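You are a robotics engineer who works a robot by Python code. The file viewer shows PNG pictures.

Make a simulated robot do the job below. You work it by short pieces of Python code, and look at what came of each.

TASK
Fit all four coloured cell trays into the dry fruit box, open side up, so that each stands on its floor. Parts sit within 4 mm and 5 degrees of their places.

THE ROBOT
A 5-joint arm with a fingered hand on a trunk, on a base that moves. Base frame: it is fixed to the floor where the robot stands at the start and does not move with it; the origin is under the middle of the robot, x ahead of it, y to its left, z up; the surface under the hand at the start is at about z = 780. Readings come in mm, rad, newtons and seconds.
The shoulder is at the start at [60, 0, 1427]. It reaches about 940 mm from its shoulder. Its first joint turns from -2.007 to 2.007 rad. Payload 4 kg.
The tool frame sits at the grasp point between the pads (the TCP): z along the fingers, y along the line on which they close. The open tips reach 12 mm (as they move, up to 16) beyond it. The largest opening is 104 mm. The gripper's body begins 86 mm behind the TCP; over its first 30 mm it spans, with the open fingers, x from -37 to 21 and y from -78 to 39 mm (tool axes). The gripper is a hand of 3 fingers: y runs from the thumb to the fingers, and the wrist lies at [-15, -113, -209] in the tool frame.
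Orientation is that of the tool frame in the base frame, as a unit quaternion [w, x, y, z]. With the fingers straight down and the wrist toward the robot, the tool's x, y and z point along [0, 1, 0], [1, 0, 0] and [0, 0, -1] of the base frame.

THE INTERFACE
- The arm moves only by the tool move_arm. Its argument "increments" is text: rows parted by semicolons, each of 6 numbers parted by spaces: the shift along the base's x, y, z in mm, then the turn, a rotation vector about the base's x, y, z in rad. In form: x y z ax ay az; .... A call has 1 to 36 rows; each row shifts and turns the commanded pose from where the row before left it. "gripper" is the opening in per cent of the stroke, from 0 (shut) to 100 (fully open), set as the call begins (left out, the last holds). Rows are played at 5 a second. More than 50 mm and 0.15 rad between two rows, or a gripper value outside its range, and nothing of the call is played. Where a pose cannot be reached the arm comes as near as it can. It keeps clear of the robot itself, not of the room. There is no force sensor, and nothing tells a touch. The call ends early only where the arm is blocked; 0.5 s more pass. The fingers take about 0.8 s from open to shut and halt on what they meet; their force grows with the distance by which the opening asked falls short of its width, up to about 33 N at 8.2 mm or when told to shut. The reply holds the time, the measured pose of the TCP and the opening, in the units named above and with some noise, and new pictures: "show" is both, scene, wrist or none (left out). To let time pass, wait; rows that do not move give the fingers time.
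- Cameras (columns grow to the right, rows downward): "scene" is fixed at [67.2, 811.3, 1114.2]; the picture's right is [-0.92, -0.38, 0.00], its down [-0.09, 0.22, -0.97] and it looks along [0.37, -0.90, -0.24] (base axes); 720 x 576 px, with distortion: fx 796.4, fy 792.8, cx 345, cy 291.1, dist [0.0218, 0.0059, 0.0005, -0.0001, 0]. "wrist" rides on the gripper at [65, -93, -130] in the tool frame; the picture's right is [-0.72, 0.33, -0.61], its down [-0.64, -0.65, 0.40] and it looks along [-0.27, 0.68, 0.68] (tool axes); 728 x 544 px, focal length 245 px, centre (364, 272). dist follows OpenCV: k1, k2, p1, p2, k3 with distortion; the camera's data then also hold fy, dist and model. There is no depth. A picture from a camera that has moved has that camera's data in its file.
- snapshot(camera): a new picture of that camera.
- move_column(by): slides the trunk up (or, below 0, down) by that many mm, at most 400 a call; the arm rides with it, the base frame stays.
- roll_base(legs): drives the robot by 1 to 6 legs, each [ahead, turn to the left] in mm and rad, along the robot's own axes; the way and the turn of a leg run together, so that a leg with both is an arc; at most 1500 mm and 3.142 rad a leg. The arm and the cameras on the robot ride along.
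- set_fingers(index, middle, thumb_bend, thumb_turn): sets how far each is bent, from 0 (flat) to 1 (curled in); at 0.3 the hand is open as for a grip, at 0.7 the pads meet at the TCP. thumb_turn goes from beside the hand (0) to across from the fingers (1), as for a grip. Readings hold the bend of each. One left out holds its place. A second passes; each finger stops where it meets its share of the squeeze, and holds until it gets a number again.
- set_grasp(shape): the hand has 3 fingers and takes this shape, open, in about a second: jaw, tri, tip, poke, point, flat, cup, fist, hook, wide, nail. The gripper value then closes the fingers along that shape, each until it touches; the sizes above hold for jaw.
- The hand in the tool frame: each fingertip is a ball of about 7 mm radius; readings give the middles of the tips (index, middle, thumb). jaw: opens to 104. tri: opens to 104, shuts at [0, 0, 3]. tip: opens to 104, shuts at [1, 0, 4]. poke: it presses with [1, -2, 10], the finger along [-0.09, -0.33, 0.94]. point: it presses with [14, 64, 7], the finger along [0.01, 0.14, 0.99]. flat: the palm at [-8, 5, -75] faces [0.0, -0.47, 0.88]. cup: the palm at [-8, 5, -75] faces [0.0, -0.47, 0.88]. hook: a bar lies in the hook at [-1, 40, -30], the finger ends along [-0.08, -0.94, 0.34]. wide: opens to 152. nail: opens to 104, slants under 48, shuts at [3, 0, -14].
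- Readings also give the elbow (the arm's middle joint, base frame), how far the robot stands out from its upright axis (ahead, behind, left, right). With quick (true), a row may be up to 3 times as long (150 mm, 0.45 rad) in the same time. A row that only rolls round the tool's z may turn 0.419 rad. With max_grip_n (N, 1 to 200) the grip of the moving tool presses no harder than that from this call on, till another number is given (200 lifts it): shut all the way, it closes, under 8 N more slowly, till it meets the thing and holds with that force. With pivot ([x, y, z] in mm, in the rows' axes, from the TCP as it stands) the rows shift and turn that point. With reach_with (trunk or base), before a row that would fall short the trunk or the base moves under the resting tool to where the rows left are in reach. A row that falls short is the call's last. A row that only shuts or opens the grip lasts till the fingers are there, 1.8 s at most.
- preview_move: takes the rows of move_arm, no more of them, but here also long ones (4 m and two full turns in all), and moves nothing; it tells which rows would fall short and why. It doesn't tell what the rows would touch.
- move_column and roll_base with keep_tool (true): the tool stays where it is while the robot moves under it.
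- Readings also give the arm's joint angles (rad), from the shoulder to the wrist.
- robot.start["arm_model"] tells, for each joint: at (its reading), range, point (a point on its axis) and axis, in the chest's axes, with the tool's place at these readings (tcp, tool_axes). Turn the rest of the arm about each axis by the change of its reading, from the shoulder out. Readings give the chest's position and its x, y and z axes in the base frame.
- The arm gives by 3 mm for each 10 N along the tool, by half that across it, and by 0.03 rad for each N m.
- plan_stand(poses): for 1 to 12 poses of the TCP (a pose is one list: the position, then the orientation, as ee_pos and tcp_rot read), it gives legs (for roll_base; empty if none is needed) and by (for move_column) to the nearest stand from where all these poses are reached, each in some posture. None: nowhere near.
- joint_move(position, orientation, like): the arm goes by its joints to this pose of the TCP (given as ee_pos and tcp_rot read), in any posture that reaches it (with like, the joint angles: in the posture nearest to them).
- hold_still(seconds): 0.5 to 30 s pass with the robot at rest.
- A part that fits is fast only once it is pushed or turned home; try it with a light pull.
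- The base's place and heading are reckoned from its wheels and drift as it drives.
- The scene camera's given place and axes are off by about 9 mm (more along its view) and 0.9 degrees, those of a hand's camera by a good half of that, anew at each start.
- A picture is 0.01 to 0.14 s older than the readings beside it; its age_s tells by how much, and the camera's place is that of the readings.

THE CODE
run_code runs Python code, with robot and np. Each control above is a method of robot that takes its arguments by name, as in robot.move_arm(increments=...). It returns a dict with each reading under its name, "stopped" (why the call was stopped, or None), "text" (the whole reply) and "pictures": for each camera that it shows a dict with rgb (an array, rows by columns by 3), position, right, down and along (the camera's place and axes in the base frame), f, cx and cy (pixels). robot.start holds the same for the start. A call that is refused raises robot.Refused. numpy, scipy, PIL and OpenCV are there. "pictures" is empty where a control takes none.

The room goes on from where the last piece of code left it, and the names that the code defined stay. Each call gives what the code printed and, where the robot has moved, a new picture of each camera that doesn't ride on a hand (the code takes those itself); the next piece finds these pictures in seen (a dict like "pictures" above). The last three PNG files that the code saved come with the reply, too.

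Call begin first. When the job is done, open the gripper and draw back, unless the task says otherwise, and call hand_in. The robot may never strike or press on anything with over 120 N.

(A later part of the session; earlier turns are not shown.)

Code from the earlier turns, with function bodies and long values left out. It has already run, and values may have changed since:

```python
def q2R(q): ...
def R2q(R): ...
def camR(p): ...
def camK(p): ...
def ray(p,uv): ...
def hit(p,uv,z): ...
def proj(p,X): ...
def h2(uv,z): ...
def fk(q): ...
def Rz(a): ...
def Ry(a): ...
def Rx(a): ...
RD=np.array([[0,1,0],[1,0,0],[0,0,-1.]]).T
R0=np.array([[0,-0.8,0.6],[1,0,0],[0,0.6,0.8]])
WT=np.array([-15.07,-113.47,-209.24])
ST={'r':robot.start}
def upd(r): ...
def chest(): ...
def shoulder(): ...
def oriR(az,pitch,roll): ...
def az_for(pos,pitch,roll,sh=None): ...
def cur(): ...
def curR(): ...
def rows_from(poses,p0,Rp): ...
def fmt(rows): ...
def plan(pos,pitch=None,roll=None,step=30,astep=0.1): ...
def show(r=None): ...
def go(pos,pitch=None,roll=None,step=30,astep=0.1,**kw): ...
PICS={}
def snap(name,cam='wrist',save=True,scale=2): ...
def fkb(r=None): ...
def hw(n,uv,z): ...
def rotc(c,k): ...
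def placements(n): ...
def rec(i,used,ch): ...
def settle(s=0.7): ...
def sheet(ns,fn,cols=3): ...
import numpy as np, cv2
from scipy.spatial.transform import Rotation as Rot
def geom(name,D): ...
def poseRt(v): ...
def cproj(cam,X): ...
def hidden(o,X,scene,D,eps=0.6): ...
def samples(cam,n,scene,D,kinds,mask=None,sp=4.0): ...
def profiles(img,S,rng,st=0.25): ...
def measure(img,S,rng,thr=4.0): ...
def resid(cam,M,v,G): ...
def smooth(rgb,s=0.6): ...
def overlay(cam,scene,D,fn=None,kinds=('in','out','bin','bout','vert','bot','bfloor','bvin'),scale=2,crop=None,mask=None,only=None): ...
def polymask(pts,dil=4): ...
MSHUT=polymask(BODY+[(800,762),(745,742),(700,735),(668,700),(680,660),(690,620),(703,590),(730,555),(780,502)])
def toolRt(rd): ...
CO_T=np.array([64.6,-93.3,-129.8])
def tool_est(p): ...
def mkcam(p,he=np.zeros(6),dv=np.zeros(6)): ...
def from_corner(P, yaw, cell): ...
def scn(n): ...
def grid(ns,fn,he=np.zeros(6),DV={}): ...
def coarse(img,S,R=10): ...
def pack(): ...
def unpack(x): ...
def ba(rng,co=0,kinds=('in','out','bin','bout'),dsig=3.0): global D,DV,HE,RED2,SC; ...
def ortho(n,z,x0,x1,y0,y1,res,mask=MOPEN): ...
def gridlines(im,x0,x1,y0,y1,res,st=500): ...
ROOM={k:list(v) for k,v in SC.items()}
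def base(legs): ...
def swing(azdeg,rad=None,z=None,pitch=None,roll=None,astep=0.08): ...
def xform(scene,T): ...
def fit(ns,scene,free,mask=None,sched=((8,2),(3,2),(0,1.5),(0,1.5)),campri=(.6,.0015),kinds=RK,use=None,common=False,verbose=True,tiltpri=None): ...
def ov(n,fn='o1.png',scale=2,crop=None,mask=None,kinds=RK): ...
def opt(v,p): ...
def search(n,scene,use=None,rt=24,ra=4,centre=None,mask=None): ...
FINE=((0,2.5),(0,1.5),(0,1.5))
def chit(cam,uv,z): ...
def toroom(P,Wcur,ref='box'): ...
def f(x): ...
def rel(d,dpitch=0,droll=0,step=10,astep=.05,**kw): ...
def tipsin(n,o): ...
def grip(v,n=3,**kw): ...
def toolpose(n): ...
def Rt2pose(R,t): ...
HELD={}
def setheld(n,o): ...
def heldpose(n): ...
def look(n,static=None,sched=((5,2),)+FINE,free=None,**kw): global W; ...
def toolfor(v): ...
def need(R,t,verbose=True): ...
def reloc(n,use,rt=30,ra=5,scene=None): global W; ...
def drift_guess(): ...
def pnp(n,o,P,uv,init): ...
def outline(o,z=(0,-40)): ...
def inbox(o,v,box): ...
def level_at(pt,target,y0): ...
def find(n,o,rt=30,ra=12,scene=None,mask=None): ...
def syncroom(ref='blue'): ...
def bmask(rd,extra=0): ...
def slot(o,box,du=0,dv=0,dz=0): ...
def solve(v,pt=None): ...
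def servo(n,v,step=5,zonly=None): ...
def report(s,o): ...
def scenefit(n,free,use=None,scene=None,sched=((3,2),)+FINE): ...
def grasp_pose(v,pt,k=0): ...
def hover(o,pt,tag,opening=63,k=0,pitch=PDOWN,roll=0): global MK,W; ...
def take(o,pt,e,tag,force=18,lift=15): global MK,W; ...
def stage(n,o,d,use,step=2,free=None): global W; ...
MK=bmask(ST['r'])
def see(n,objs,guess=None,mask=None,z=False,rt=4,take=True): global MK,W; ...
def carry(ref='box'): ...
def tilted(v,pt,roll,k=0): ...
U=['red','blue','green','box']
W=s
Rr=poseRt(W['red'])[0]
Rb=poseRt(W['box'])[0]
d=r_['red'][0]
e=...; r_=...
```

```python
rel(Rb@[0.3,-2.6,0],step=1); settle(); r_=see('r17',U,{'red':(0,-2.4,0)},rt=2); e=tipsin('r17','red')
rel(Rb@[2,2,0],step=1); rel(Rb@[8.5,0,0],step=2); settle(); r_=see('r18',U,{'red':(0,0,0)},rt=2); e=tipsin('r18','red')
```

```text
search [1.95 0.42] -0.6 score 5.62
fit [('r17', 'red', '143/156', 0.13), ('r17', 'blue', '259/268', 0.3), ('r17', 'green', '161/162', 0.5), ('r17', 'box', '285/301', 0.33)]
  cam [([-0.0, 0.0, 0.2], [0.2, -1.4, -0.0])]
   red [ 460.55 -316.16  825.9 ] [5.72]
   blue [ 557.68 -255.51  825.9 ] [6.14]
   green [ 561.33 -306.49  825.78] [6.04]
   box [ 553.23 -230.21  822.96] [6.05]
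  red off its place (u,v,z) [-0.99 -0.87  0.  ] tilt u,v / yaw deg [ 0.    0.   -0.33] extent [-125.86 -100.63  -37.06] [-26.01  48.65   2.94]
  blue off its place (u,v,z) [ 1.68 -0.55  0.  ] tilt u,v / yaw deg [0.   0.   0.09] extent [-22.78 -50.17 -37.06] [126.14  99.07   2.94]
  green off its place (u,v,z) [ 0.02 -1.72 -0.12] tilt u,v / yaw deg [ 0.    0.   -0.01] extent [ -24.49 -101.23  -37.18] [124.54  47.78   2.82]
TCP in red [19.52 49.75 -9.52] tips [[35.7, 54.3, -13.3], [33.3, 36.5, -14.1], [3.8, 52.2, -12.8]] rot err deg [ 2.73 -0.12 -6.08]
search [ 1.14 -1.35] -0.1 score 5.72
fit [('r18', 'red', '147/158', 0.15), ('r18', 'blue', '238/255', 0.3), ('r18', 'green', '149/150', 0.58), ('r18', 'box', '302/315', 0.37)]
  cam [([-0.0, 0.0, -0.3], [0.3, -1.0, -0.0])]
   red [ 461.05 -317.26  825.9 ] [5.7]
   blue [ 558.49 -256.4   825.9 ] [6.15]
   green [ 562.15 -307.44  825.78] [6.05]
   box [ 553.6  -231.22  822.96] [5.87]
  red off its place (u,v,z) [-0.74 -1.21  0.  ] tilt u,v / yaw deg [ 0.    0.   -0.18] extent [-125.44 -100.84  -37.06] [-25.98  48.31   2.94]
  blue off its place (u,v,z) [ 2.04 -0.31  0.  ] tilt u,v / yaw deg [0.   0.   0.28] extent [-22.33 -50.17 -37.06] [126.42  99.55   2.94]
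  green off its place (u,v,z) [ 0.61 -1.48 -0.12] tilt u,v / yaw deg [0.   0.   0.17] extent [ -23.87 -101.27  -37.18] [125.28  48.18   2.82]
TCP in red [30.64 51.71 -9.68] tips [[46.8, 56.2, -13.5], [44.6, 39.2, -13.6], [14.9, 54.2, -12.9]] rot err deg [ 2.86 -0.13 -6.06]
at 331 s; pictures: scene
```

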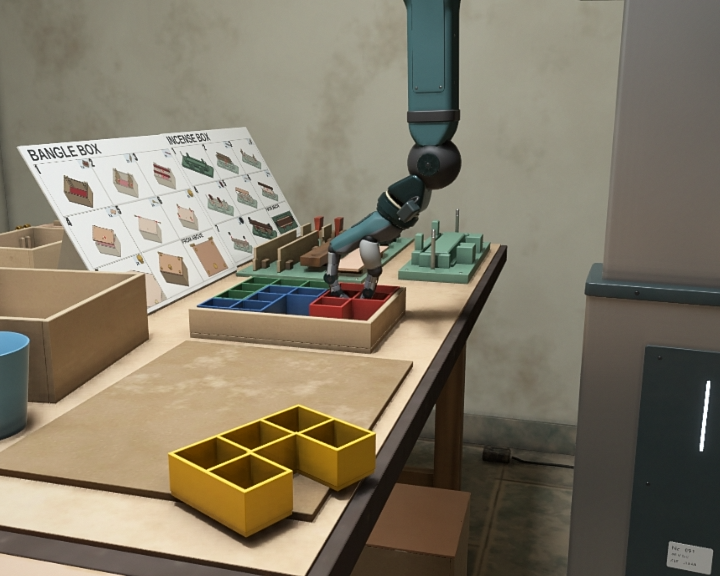

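```python
rel(Rb@[2,0,0],step=1); settle(); r_=see('r19',U,{'red':(0.8,0,0)},rt=2); e=tipsin('r19','red')
rel(Rb@[-5,0,0],step=2); rel([0,0,35],step=6); rel([0,0,40],step=15)
go((490,-270,925),np.pi,0,gripper=20); settle(); show()
r_=see('r20',U,mask=MSHUT); ov('r20',scale=3,crop=(80,60,500,450))
```

```text
search [0.23 0.47] -0.5 score 5.58
fit [('r19', 'red', '149/161', 0.16), ('r19', 'blue', '234/255', 0.3), ('r19', 'green', '147/151', 0.46), ('r19', 'box', '306/321', 0.36)]
  cam [([0.0, 0.0, -0.3], [0.2, -1.0, -0.0])]
   red [ 460.63 -316.32  825.9 ] [5.62]
   blue [ 557.79 -255.58  825.9 ] [6.13]
   green [ 560.87 -306.52  825.78] [5.95]
   box [ 552.97 -230.35  822.96] [5.89]
  red off its place (u,v,z) [-0.49 -1.18  0.  ] tilt u,v / yaw deg [ 0.    0.   -0.27] extent [-125.29 -100.89  -37.06] [-25.59  48.34   2.94]
  blue off its place (u,v,z) [ 1.99 -0.38  0.  ] tilt u,v / yaw deg [0.   0.   0.24] extent [-22.4  -50.19 -37.06] [126.38  99.44   2.94]
  green off its place (u,v,z) [ 0.   -1.49 -0.12] tilt u,v / yaw deg [0.   0.   0.07] extent [ -24.49 -101.1   -37.18] [124.57  48.07   2.82]
TCP in red [ 31.94  50.84 -10.06] tips [[48.1, 55.4, -13.9], [45.9, 38.3, -14.0], [16.2, 53.3, -13.3]] rot err deg [ 2.86 -0.12 -6.02]
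t 338.3 pos [488.3, -268.4, 924.4] pitch 3.144 roll 0.003 q [-1.595, 1.337, 0.0, 1.388, 0.0, 0.419, 0.003] gap 19.8 chest [8.2, -248.0, 1426.3] base [6.3, -252.9, -1.544]
fit [('r20', 'red', '166/166', 0.18), ('r20', 'blue', '275/284', 0.15), ('r20', 'green', '144/173', 0.14), ('r20', 'box', '289/322', 0.23)]
  cam [([-0.0, -0.0, 0.2], [0.2, -0.4, 0.0])]
   red [ 460.73 -316.23  825.9 ] [5.68]
   blue [ 557.07 -255.6   825.9 ] [5.86]
   green [ 561.15 -305.49  825.78] [5.41]
   box [ 553.79 -230.15  822.96] [6.04]
  red off its place (u,v,z) [-1.35 -0.99  0.  ] tilt u,v / yaw deg [ 0.    0.   -0.36] extent [-126.26 -100.77  -37.06] [-26.32  48.53   2.94]
  blue off its place (u,v,z) [ 0.74 -0.82  0.  ] tilt u,v / yaw deg [ 0.    0.   -0.18] extent [-24.   -50.4  -37.06] [125.48  98.76   2.94]
  green off its place (u,v,z) [-0.29 -1.48 -0.12] tilt u,v / yaw deg [ 0.    0.   -0.63] extent [ -25.39 -101.58  -37.18] [125.25  47.96   2.82]
at 338 s; pictures: scene, o1.png
```

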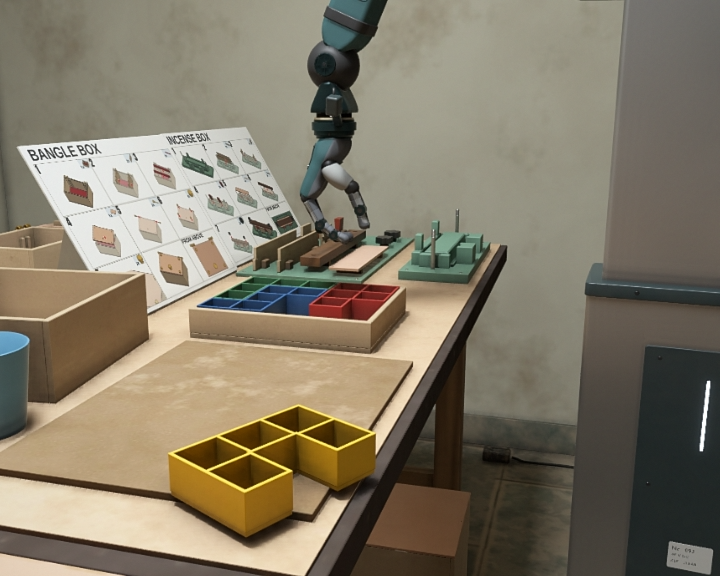

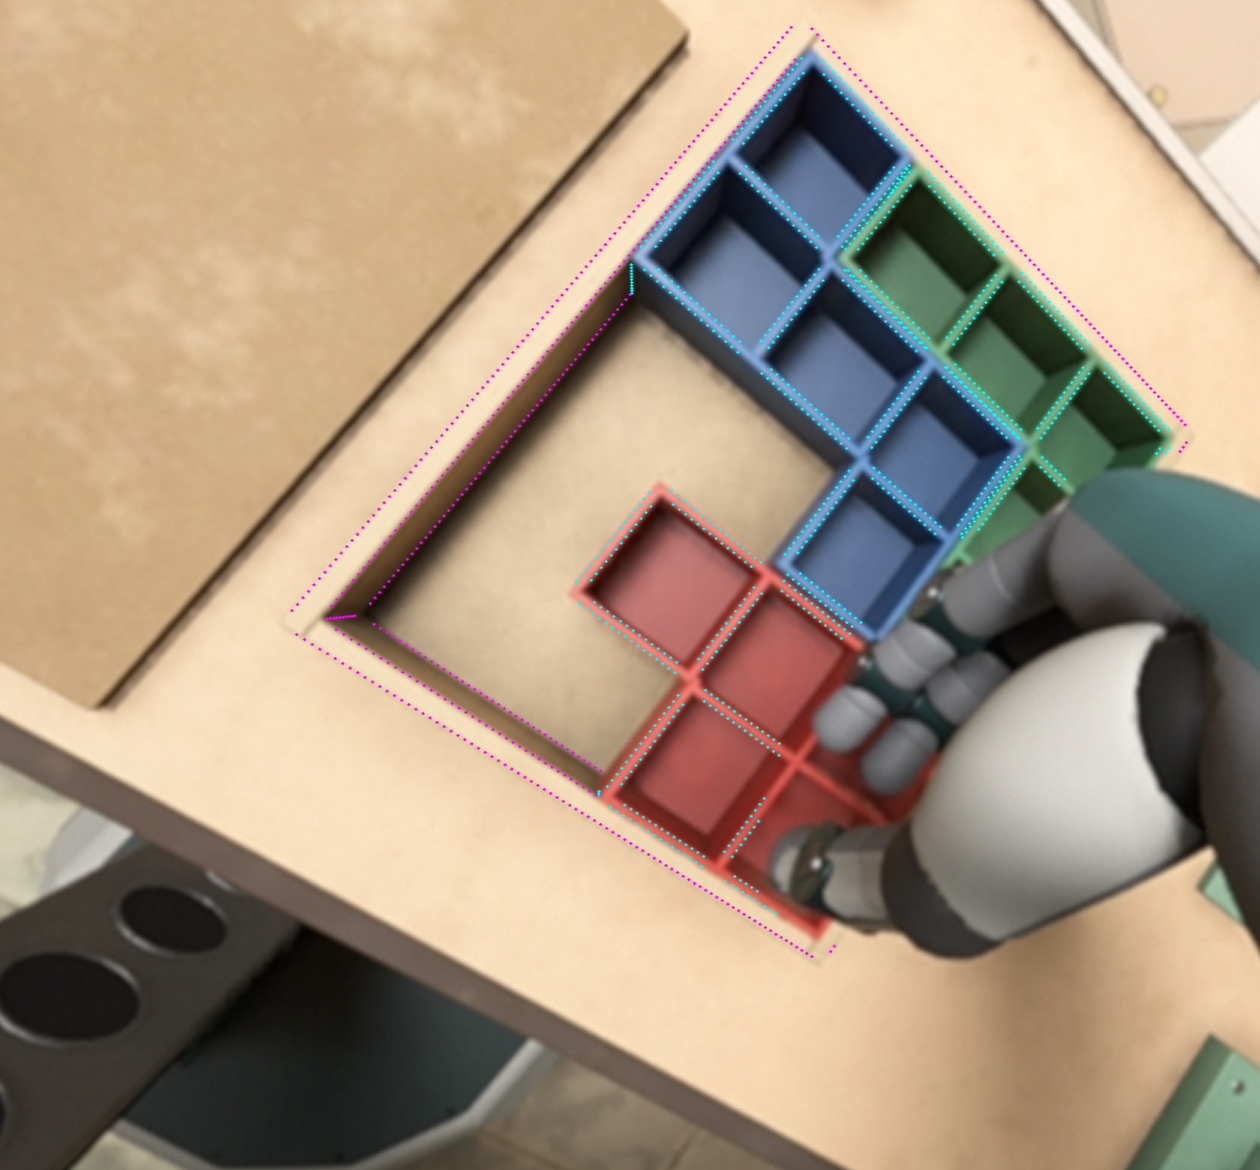

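```python
r2w,w2r=carry()
for o in('green','blue','red'): ROOM[o]=w2r(W[o])
W['yellow']=r2w(ROOM['yellow'])
def eul(R):
    az,pi,ro=Rot.from_matrix(R@R0.T).as_euler('ZYZ')
    if np.cos(az-np.radians(10))<0: az=(az+2*np.pi)%(2*np.pi)-np.pi; pi=2*np.pi-pi; ro=(ro+2*np.pi)%(2*np.pi)-np.pi
    return az,pi,ro
def need(R,t,verbose=True):
    az,pi,ro=eul(R); w=t+R@WT; n=np.array([-np.sin(az),np.cos(az)]); sh=shoulder(); h=chest()[1]
    e=n@(w[:2]-sh[:2]); s=e/(n@[np.cos(h),np.sin(h)])
    if verbose: print('  need az %.2f pitch %.3f roll %.3f; side error %.1f -> drive %.1f; az from here %.2f; wrist dist %.0f'%(np.degrees(az),pi,ro,e,s,np.degrees(az_for(t,pi,ro)),np.linalg.norm(w-sh)))
    return az,pi,ro,e,s
def servo(n,v,step=5):
    x=solve(v); R,t=toolpose(n); az,pi,ro=eul(R)
    d=x[:3]-t; print('  servo',d,'dpitch %.4f droll %.4f'%(x[3]-pi,x[4]-ro))
    rel(d,x[3]-pi,x[4]-ro,step=step,astep=.02); settle()
R,t=tilted(W['yellow'],(50,50,-11),-0.3,k=1); az,pi,ro,e,sd=need(R,t); w=t+R@WT
c,h=chest(); h2_=h+np.radians(44); n=np.array([-np.sin(az),np.cos(az)])
sdr=n@(w[:2]-c[:2]-60*np.array([np.cos(h2_),np.sin(h2_)]))/(n@[np.cos(h),np.sin(h)]); print('drive',sdr,'then turn; wrist',w)
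Ro,to=poseRt(W['yellow']); HELD.update(R=R.T@Ro,t=R.T@(to-t))
R2,t2=toolfor(slot('yellow',W['box'])); need(R2,t2); print(t2,'wrist',t2+R2@WT,'cam',t2+R2@CO_T)
print(robot.plan_stand(poses=[list(t2)+R2q(R2)]))
```

```text
need az 55.61 pitch 2.476 roll -0.300; side error 8.8 -> drive -14.9; az from here 56.37; wrist dist 678
drive -55.598806425472425 then turn; wrist [ 310.69  147.14 1023.35]
  need az -7.63 pitch 3.807 roll 2.842; side error 214.6 -> drive -217.3; az from here 17.30; wrist dist 737
[ 496.17 -160.83  814.9 ] wrist [ 611.47 -172.12 1023.38] cam [ 598.13 -237.72  930.73]
{'stopped': None, 'text': 'legs: [[-225.0, 0.0]]\nby: -400.0', 'legs': [[-225.0, 0.0]], 'by': -400.0, 'pictures': {}}
at 338 s; pictures: scene
```

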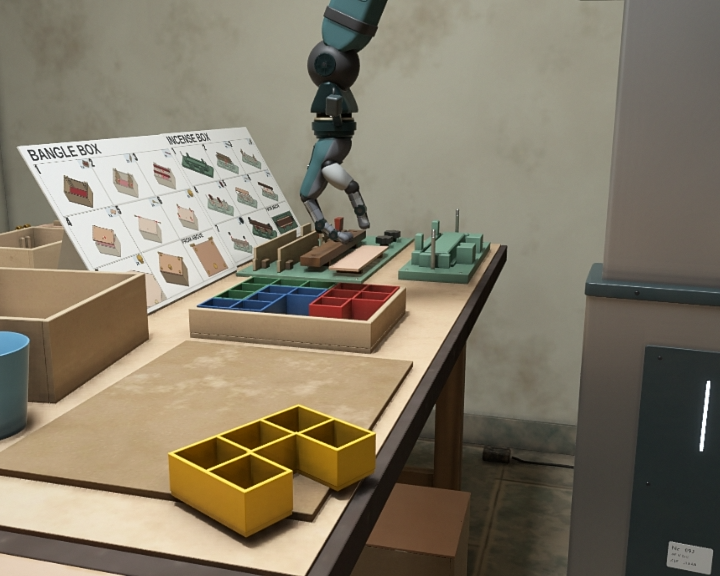

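```python
HELD['o']=None
go((440,-300,1120),np.pi-0.2,0); show()
upd(robot.move_column(by=-150)); show()
base([[sdr,0]]); base([[0,np.radians(45)]])
swing(52,560,960,np.pi-0.1); settle(); show(); snap('y0',save=False)
T=search('y0',W,use=['yellow'],rt=30,ra=3); W=xform(W,T)
W=fit(['y0'],W,{},common=True,sched=FINE,use=['yellow']); ov('y0')
R,t=tilted(W['yellow'],(50,50,-11),-0.3,k=1); az,pi,ro,e,sd=need(R,t)
```

```text
t 340.0 pos [439.8, -300.2, 1118.9] pitch 2.934 roll -0.002 q [-1.527, 0.682, 0.0, 2.051, 0.0, 0.201, -0.002] gap 19.8 chest [6.2, -250.7, 1427.1] base [6.3, -252.9, -1.544]
t 342.4 pos [441.0, -300.6, 966.9] pitch 2.938 roll -0.002 q [-1.527, 0.688, 0.0, 2.049, 0.0, 0.201, -0.002] gap 19.8 chest [7.8, -248.1, 1278.0] base [6.3, -252.9, -1.544]
t 343.8 pos [439.9, -245.0, 967.9] pitch 2.937 roll -0.002 q [-1.527, 0.689, 0.0, 2.049, 0.0, 0.199, -0.002] gap 19.8 chest [6.7, -192.3, 1277.5] base [8.9, -195.3, -1.541]
   heading -88.54 shoulder [   8.23 -252.28] out [286.0, 286.0, 507.0, 326.0]
t 346.5 pos [355.9, 70.3, 967.6] pitch 2.938 roll -0.002 q [-1.527, 0.688, 0.0, 2.049, 0.0, 0.201, -0.002] gap 19.8 chest [6.4, -191.7, 1279.1] base [3.0, -191.8, -0.784]
   heading -44.85 shoulder [  48.93 -234.02] out [286.0, 286.0, 507.0, 326.0]
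t 348.6 pos [393.5, 205.9, 960.6] pitch 3.036 roll -0.003 q [-1.663, 0.983, 0.0, 1.421, 0.0, 0.632, -0.003] gap 19.8 chest [6.6, -191.6, 1279.1] base [3.0, -191.8, -0.784]
search [ 1.08 -7.54] -1.4 score 6.76
fit [('y0', 'yellow', '291/294', 0.14)]
  common [1.83 1.58] 0.48
  cam [([0.0, 0.0, 0.0], [0.0, 0.0, 0.0])]
  need az 54.69 pitch 2.476 roll -0.300; side error 0.7 -> drive -0.8; az from here 54.76; wrist dist 529
at 349 s; pictures: scene, o1.png
```

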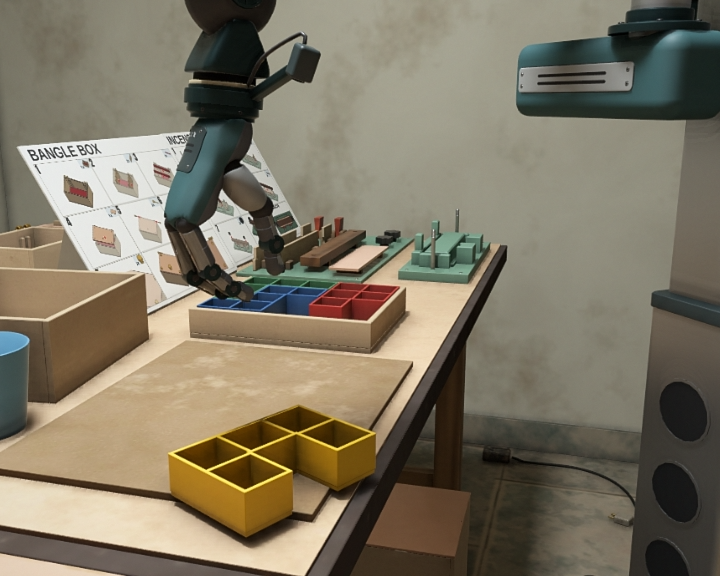

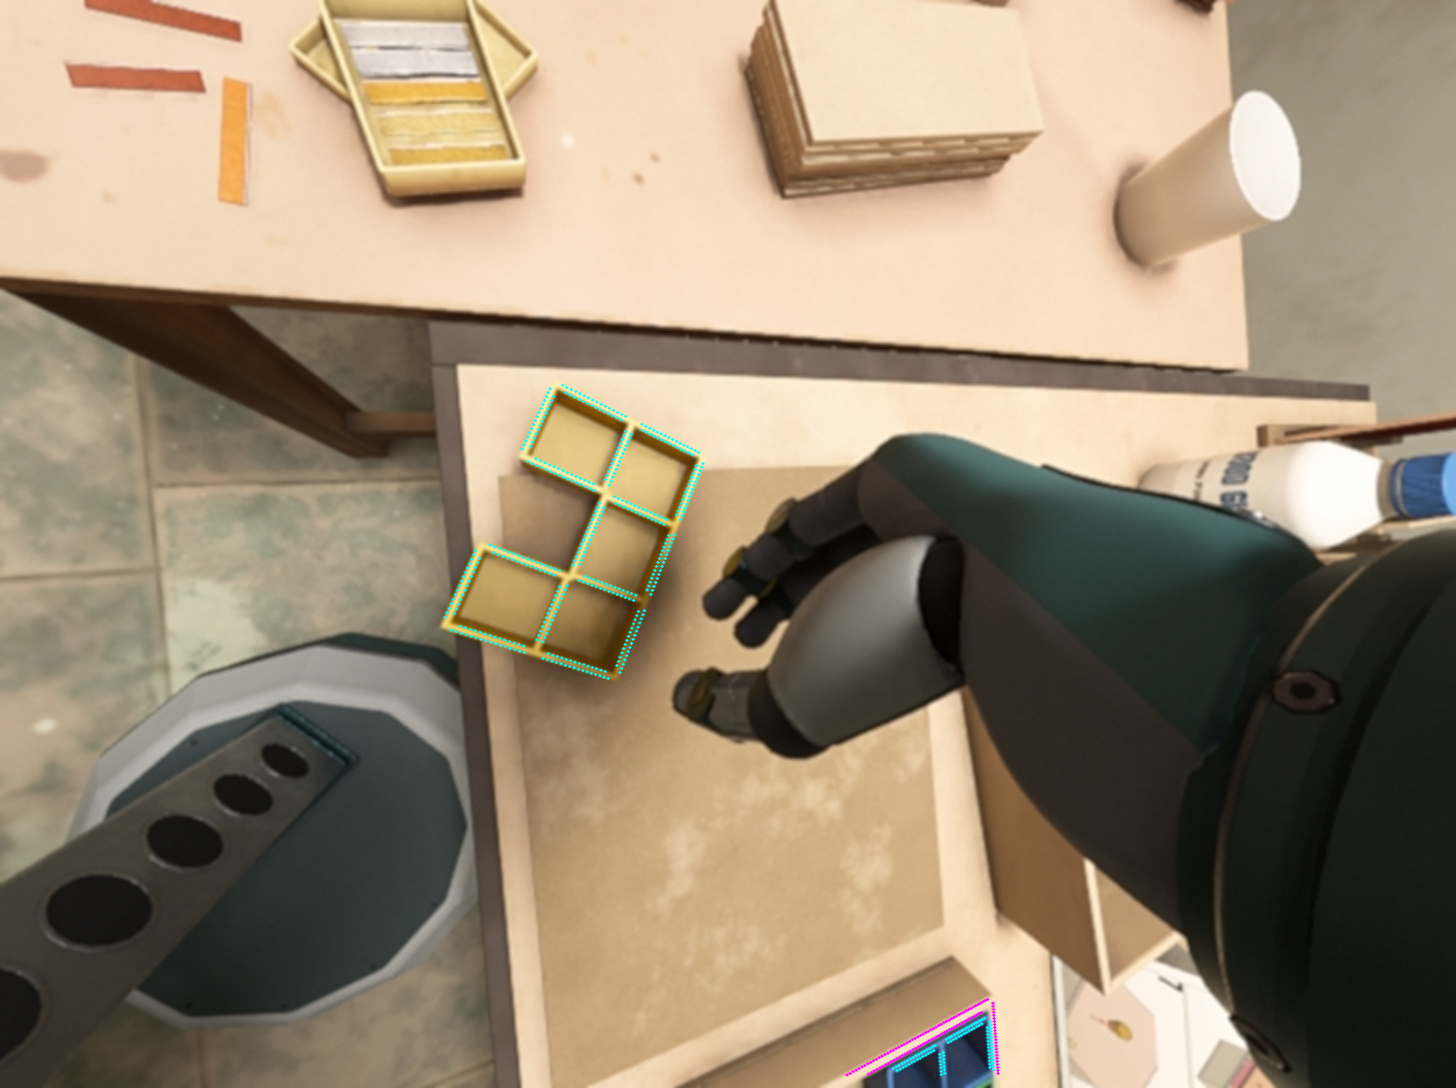

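```python
e=hover('yellow',(48,50),'y1',opening=65,pitch=pi,roll=ro); ov('y1',mask=MK)
```

```text
t 352.9 pos [378.6, 241.1, 853.5] pitch 2.475 roll -0.300 q [-1.742, 1.126, 0.0, 1.714, 0.0, -0.365, -0.3] gap 68.8 chest [6.6, -191.7, 1279.1] base [3.0, -191.8, -0.784]
fit [('y1', 'yellow', '214/248', 0.26)]
  cam [([-0.0, -0.0, 0.2], [-0.0, 0.1, -0.0])]
   yellow [315.14 212.37 825.87] [-21.6]
TCP in yellow [47.75 49.94 28.2 ] tips [[42.8, 90.8, 23.3], [59.3, 90.8, 26.5], [48.8, 7.5, 25.9]] rot err deg [-8.35 -8.16 89.9 ]
at 353 s; pictures: scene, o1.png
```

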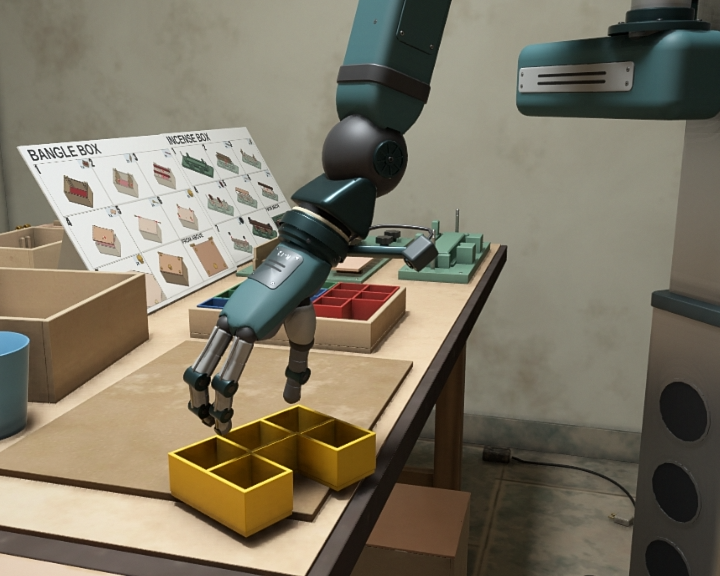

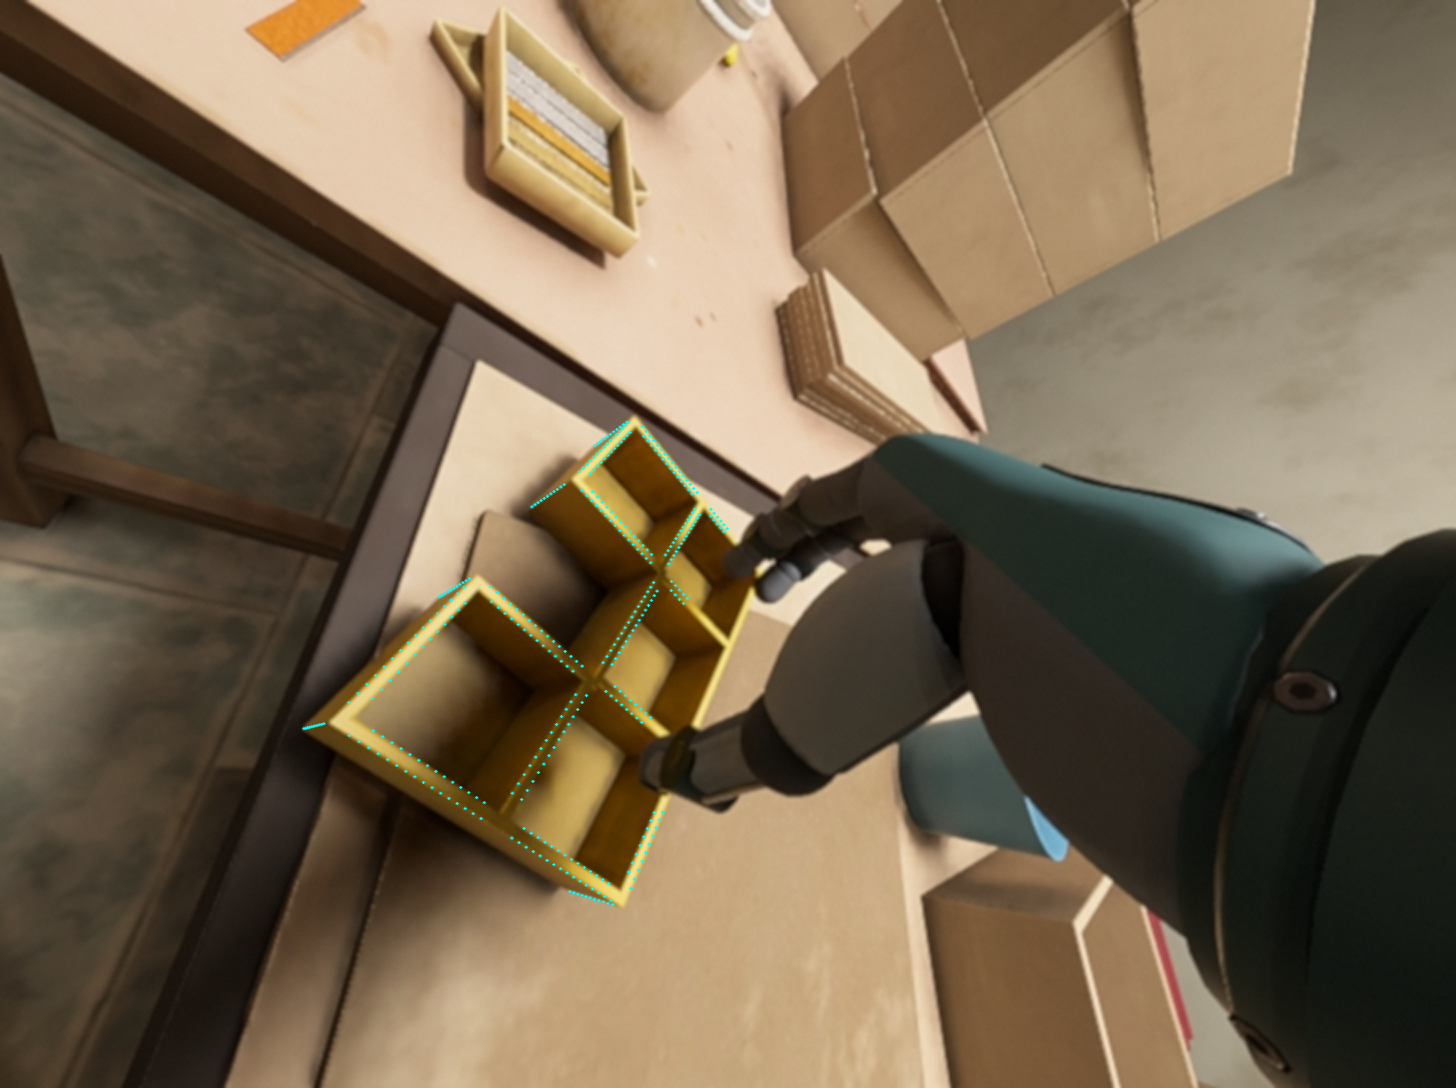

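```python
def setheld(n,o):
    R,t=toolpose(n); Ro,to=poseRt(PICS[n]['scene'][o]); HELD['o']=o; HELD['R']=R.T@Ro; HELD['t']=R.T@(to-t)
    Rk=RD@HELD['R']@(Rz(np.pi/2) if o=='yellow' else np.eye(3))
    print('  held: TCP in tray',-HELD['R'].T@HELD['t'],'tray rot vs tool (roll, pitch, yaw) deg',np.degrees(Rot.from_matrix(Rk).as_rotvec()))
take('yellow',(48,50.5,-11.5),e,'y2',force=22)
```

```text
t 357.5 pos [378.5, 242.2, 815.2] pitch 2.476 roll -0.298 q [-1.742, 1.232, 0.0, 1.635, 0.0, -0.391, -0.298] gap 44.0 chest [6.6, -191.7, 1279.1] base [3.0, -191.8, -0.784]
[[7.1, 29.4, 4.8], [-11.2, 28.8, 4.5], [0.4, -32.4, 3.3]] [0.53, 0.53, 0.55, 1.0]
fit [('y2a', 'yellow', '198/211', 0.3)]
  cam [([0.0, -0.0, 0.2], [-0.0, 0.2, -0.0])]
   yellow [314.29 211.33 825.87] [-21.3]
  held: TCP in tray [ 48.08  51.94 -10.83] tray rot vs tool (roll, pitch, yaw) deg [10.48 -0.16  0.13]
fit [('y2b', 'yellow', '189/214', 0.4)]
  cam [([0.0, 0.0, -0.0], [-0.0, -0.0, 0.0])]
   yellow [313.77 212.22 839.06] [-21.15   0.42   0.06]
  held: TCP in tray [48.35 51.68 -9.04] tray rot vs tool (roll, pitch, yaw) deg [10.71 -0.49  0.22]
[[7.1, 29.4, 4.8], [-9.7, 28.5, 4.3], [0.4, -32.4, 3.3]]
at 359 s; pictures: scene, o1.png
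```

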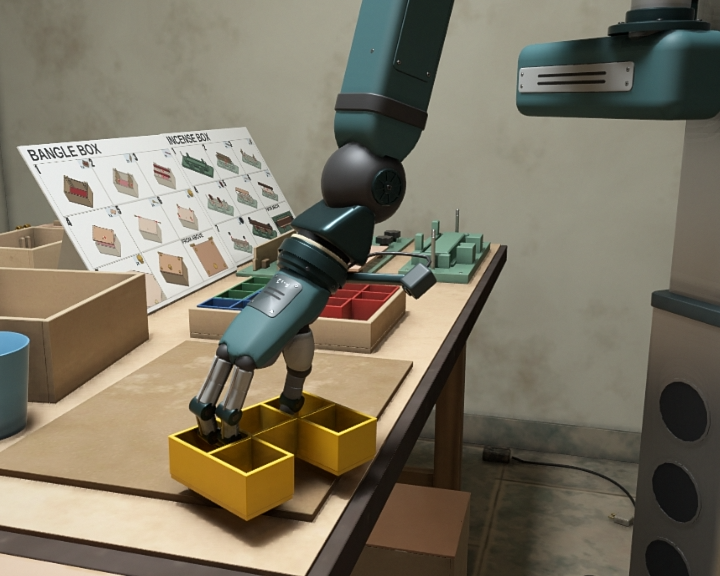

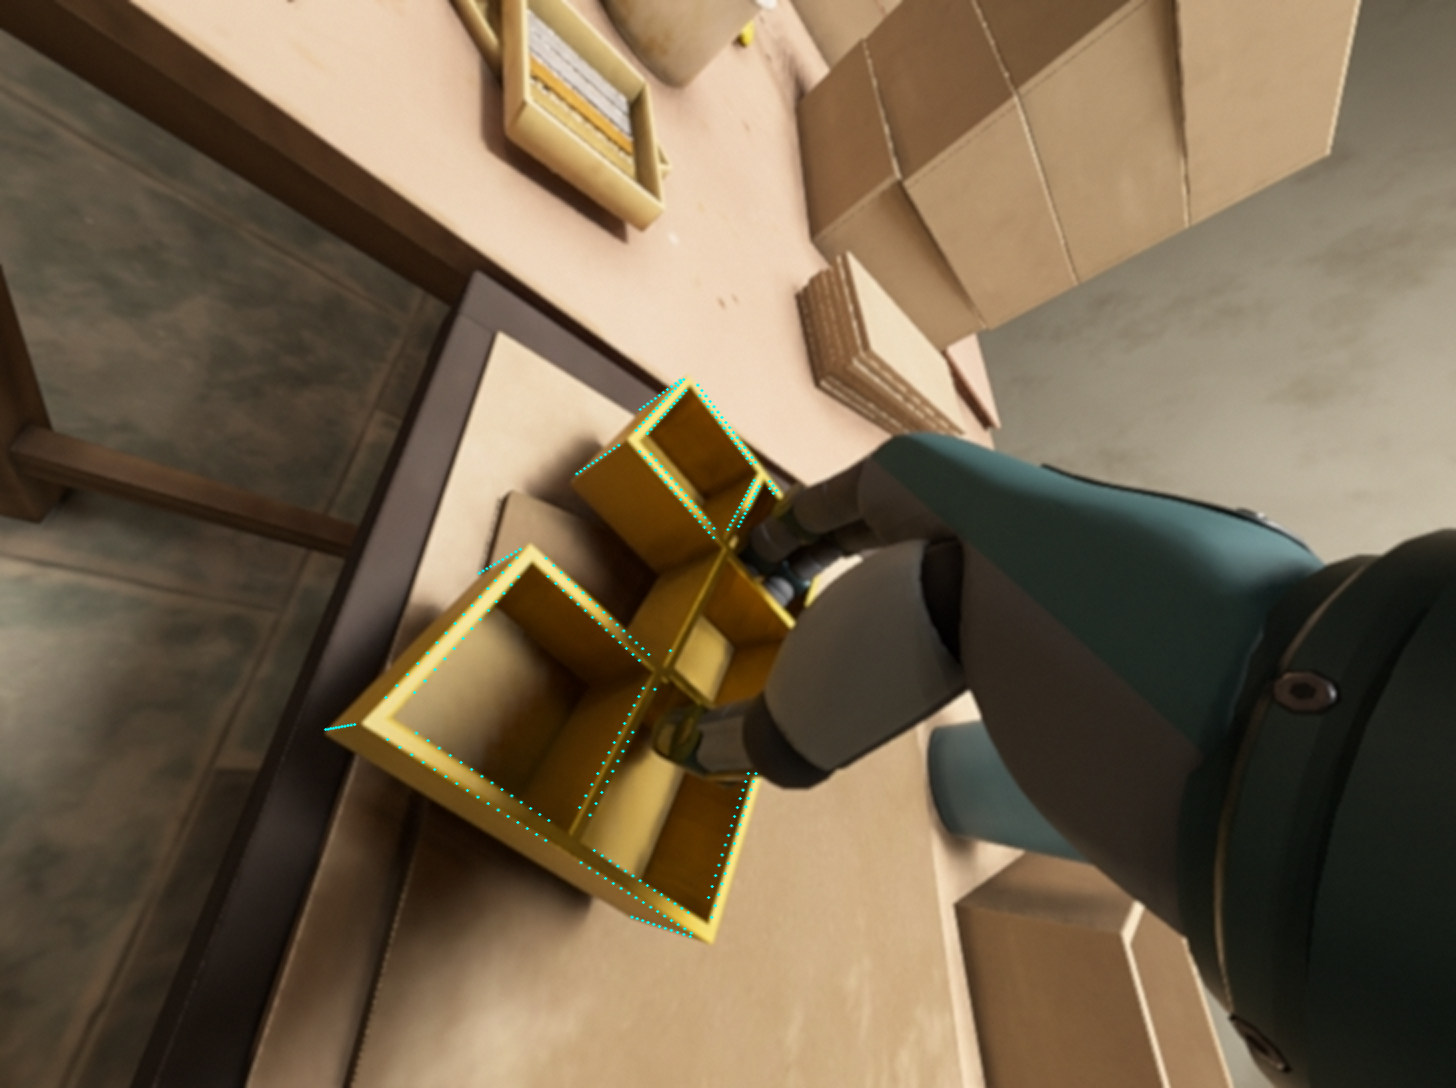

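```python
rel([0,0,60],step=10); swing(42,470,940,astep=.05); print(ST['r']['fingertips'])
base([[0,-np.radians(45)]]); print(ST['r']['fingertips'])
s=dict(W); 
T=np.r_[Rz(np.radians(.92))[:2,:2]@np.array([495,192.])-[495,192.],np.radians(.92)]; W=xform(W,T)
R2,t2=toolfor(slot('yellow',W['box'])); az2,pi2,ro2,e,sd=need(R2,t2)
base([[sd,0]]); print(ST['r']['fingertips'])
swing(12,450,960,astep=.05); settle(); show(); s=look('y3',mask=MK,use=['yellow']); ov('y3',mask=MK)
```

```text
[[7.1, 29.4, 4.8], [-11.5, 29.8, 3.8], [0.8, -33.1, 3.1]]
t 365.2 pos [479.0, -268.1, 939.4] pitch 2.478 roll -0.295 q [-1.511, 0.778, 0.0, 2.21, 0.0, -0.51, -0.295] gap 43.3 chest [6.7, -191.7, 1279.1] base [6.3, -192.7, -1.552]
   heading -88.99 shoulder [   7.76 -251.69] out [286.0, 286.0, 537.0, 326.0]
[[7.1, 29.4, 4.8], [-11.5, 29.8, 3.8], [0.8, -33.1, 3.1]]
  need az -8.29 pitch 3.800 roll 2.833; side error 164.1 -> drive -166.3; az from here 11.03; wrist dist 656
t 367.1 pos [475.4, -99.3, 938.8] pitch 2.478 roll -0.297 q [-1.51, 0.778, 0.0, 2.21, 0.0, -0.51, -0.297] gap 43.3 chest [4.3, -25.0, 1277.7] base [5.4, -27.4, -1.552]
   heading -88.83 shoulder [  5.53 -84.99] out [286.0, 286.0, 537.0, 326.0]
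[[7.1, 29.4, 4.8], [-11.5, 29.8, 3.8], [0.8, -33.1, 3.1]]
t 369.4 pos [446.0, 8.9, 960.5] pitch 2.477 roll -0.290 q [-1.752, 0.695, 0.0, 2.302, 0.0, -0.52, -0.29] gap 43.3 chest [4.3, -24.6, 1277.7] base [5.4, -27.5, -1.552]
fit [('y3', 'yellow', '211/211', 0.25)]
  cam [([0.0, -0.0, 0.0], [-0.0, 0.0, 0.0])]
   yellow [377.58  31.41 970.26] [-65.6   -0.33  -0.33]
  held: TCP in tray [ 48.16  51.81 -10.71] tray rot vs tool (roll, pitch, yaw) deg [ 9.72 -0.16 -0.39]
at 369 s; pictures: scene, o1.png
```

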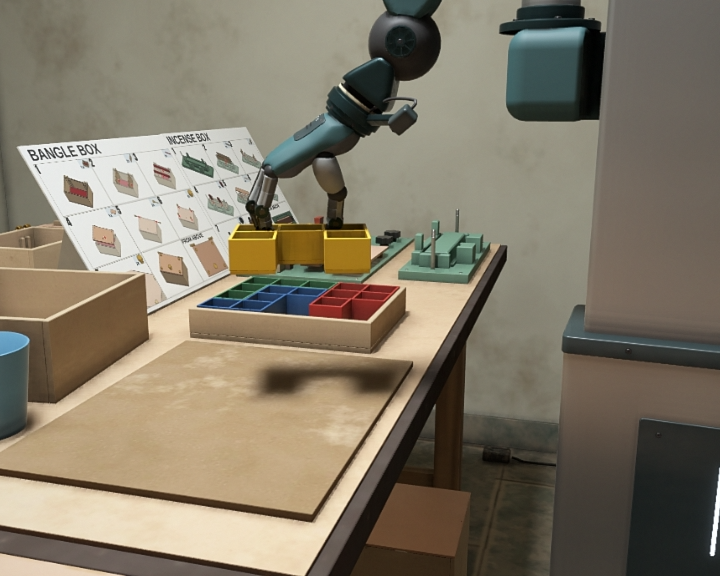

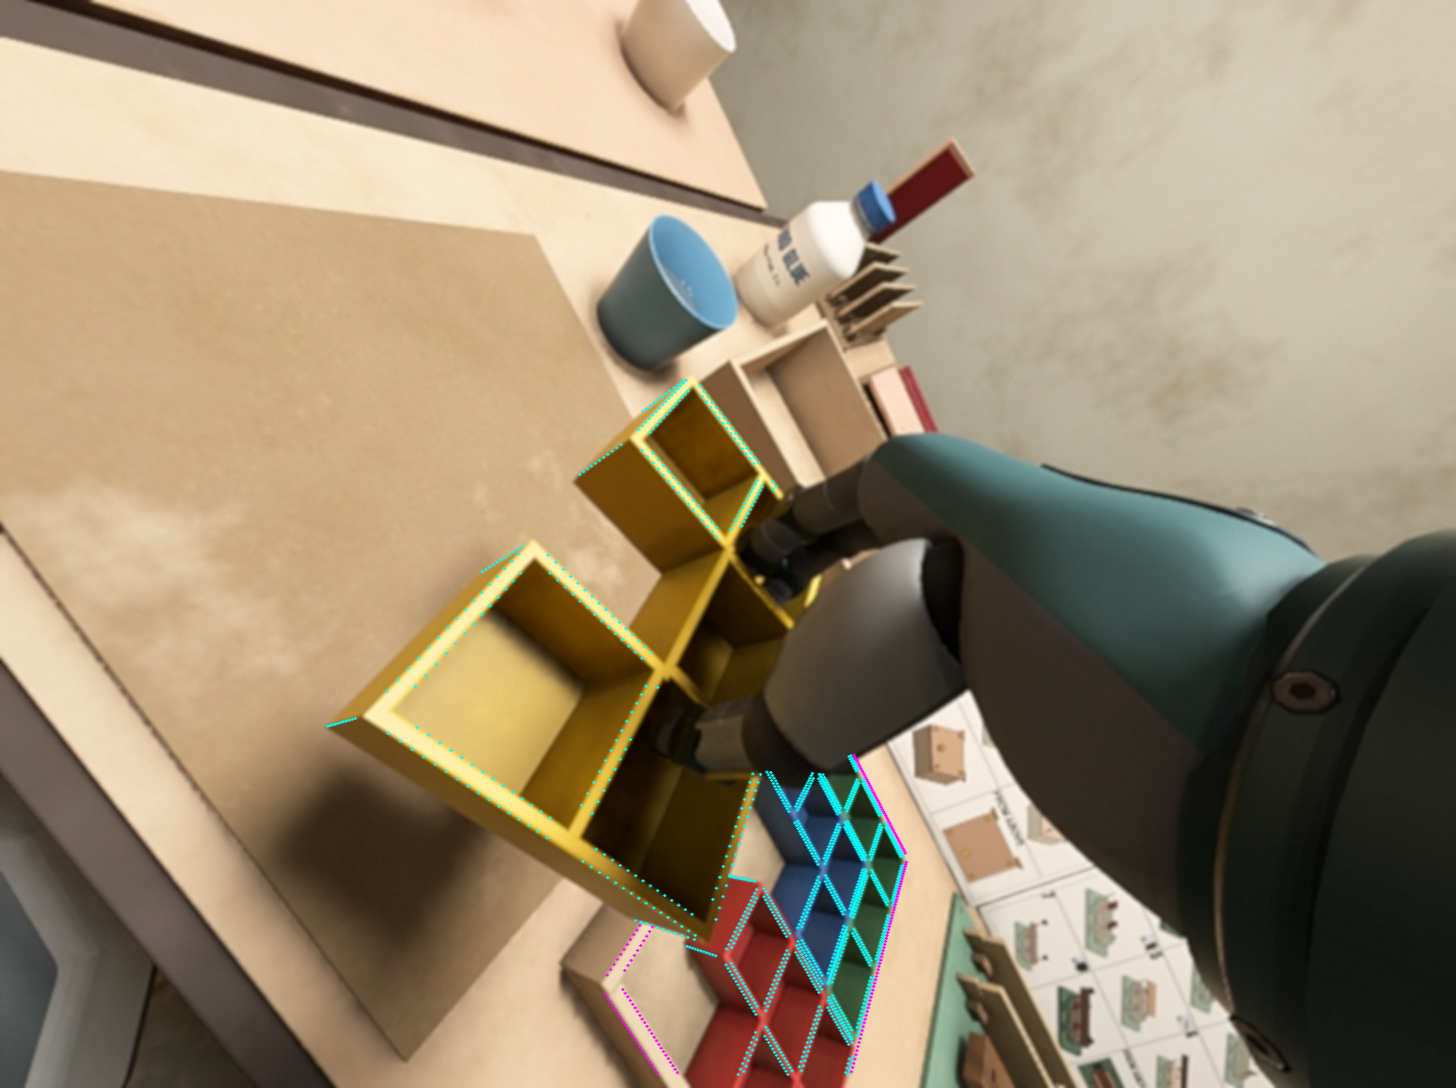

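```python
go((450,35,925),step=12)
rows=plan((450,35,925),3.80,2.84,astep=.14); print(len(rows),robot.preview_move(increments=fmt(rows))['text'])
go((450,35,925),np.pi,1.27,astep=.06); settle(); show(); print(ST['r']['fingertips']); s=look('y4',mask=MK,use=['yellow'])
```

```text
33 every row is in reach
fingertips at the last pose, as now bent (base frame): [[428.0, 18.0, 920.0], [420.0, 33.0, 923.0], [480.0, 53.0, 923.0]]
t 379.9 pos [449.7, 38.5, 926.0] pitch 3.141 roll 1.279 q [-1.738, 0.859, 0.0, 1.874, 0.0, 0.408, 1.279] gap 43.4 chest [4.3, -24.5, 1277.7] base [5.4, -27.5, -1.552]
[[5.7, 29.0, 4.1], [-11.5, 29.8, 3.8], [0.2, -33.0, 2.1]]
fit [('y4', 'yellow', '211/212', 0.16)]
  cam [([0.0, -0.0, -0.0], [0.0, -0.0, -0.0])]
   yellow [476.94  87.18 970.94] [-155.9    36.74    8.89]
  held: TCP in tray [ 48.02  52.22 -10.76] tray rot vs tool (roll, pitch, yaw) deg [ 8.49 -0.02 -0.55]
at 380 s; pictures: scene
```

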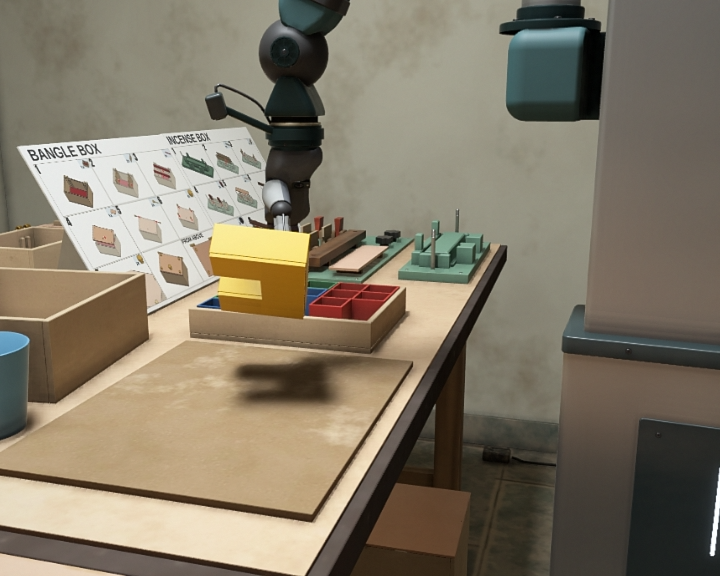

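```python
R2,t2=toolfor(slot('yellow',W['box'])); az2,pi2,ro2,e,sd=need(R2,t2)
go((450,35,925),pi2,ro2,astep=.06); settle(); show(); print(ST['r']['fingertips']); s=look('y5',mask=MK,use=['yellow'])
R2,t2=toolfor(slot('yellow',W['box'])); az2,pi2,ro2,e,sd=need(R2,t2)
go(t2+[0,0,80],pi2,ro2,step=12,astep=.05); settle(); show(); snap('y6',save=False)
s=dict(W); s['yellow']=heldpose('y6'); W=s
U=['yellow','red','blue','green','box']
reloc('y6',['box','green','blue','red'],rt=14,ra=2)
s=look('y6',mask=MK,use=U); ov('y6',mask=MK); W=s; report(W,'yellow')
R2,t2=toolfor(slot('yellow',W['box'])); az2,pi2,ro2,e,sd=need(R2,t2)
```

```text
need az -4.56 pitch 3.798 roll 2.898; side error -31.3 -> drive 31.4; az from here -8.18; wrist dist 659
t 389.4 pos [450.5, 34.6, 925.6] pitch 3.799 roll 2.894 q [-1.826, 1.134, 0.0, 1.328, 0.0, 1.337, 2.894] gap 43.5 chest [4.3, -24.5, 1277.7] base [5.4, -27.5, -1.552]
[[5.7, 29.0, 4.1], [-11.5, 29.8, 3.8], [0.5, -33.0, 3.3]]
fit [('y5', 'yellow', '185/213', 0.26)]
  cam [([0.0, -0.0, -0.0], [-0.0, 0.0, -0.0])]
   yellow [518.01  12.87 935.66] [115.77   0.14   0.22]
  held: TCP in tray [ 48.28  51.94 -10.56] tray rot vs tool (roll, pitch, yaw) deg [ 8.4  -0.16 -1.31]
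  need az -3.75 pitch 3.795 roll 2.899; side error -37.8 -> drive 38.0; az from here -8.14; wrist dist 658
t 393.9 pos [495.4, -161.9, 894.3] pitch 3.796 roll 2.904 q [-1.408, 1.297, 0.0, 1.08, 0.0, 1.419, 2.904] gap 43.5 chest [4.4, -24.6, 1277.7] base [5.4, -27.5, -1.552]
search [-1.07 -1.52] 0.4 score 3.51
fit [('y6', 'box', '98/102', 0.48), ('y6', 'green', '62/71', 0.55), ('y6', 'blue', '132/188', 0.38), ('y6', 'red', '182/226', 0.21)]
  common [1.89 0.58] -0.4
  cam [([-0.0, -0.0, -0.6], [0.3, 0.1, 0.0])]
  room: base [  2.87 -17.23] heading -89.6 shoulder [  3.28 -77.23]
fit [('y6', 'yellow', '151/219', 0.35), ('y6', 'red', '188/232', 0.2), ('y6', 'blue', '146/191', 0.43), ('y6', 'green', '61/70', 0.47), ('y6', 'box', '100/104', 0.5)]
  cam [([-0.1, -0.0, -0.7], [0.4, 0.2, 0.2])]
   yellow [ 547.57 -209.72  901.71] [91.92  1.89  0.42]
  held: TCP in tray [ 48.64  51.54 -10.08] tray rot vs tool (roll, pitch, yaw) deg [ 6.37 -0.56 -0.87]
  yellow off its place (u,v,z) [-2.57 -1.53 77.12] tilt u,v / yaw deg [ 1.91  0.29 -4.12] extent [-130.96   -6.21   37.8 ] [ 24.93 104.51  82.  ]
  need az -1.65 pitch 3.783 roll 2.955; side error -54.2 -> drive 54.2; az from here -7.93; wrist dist 656
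at 394 s; pictures: scene, o1.png
```

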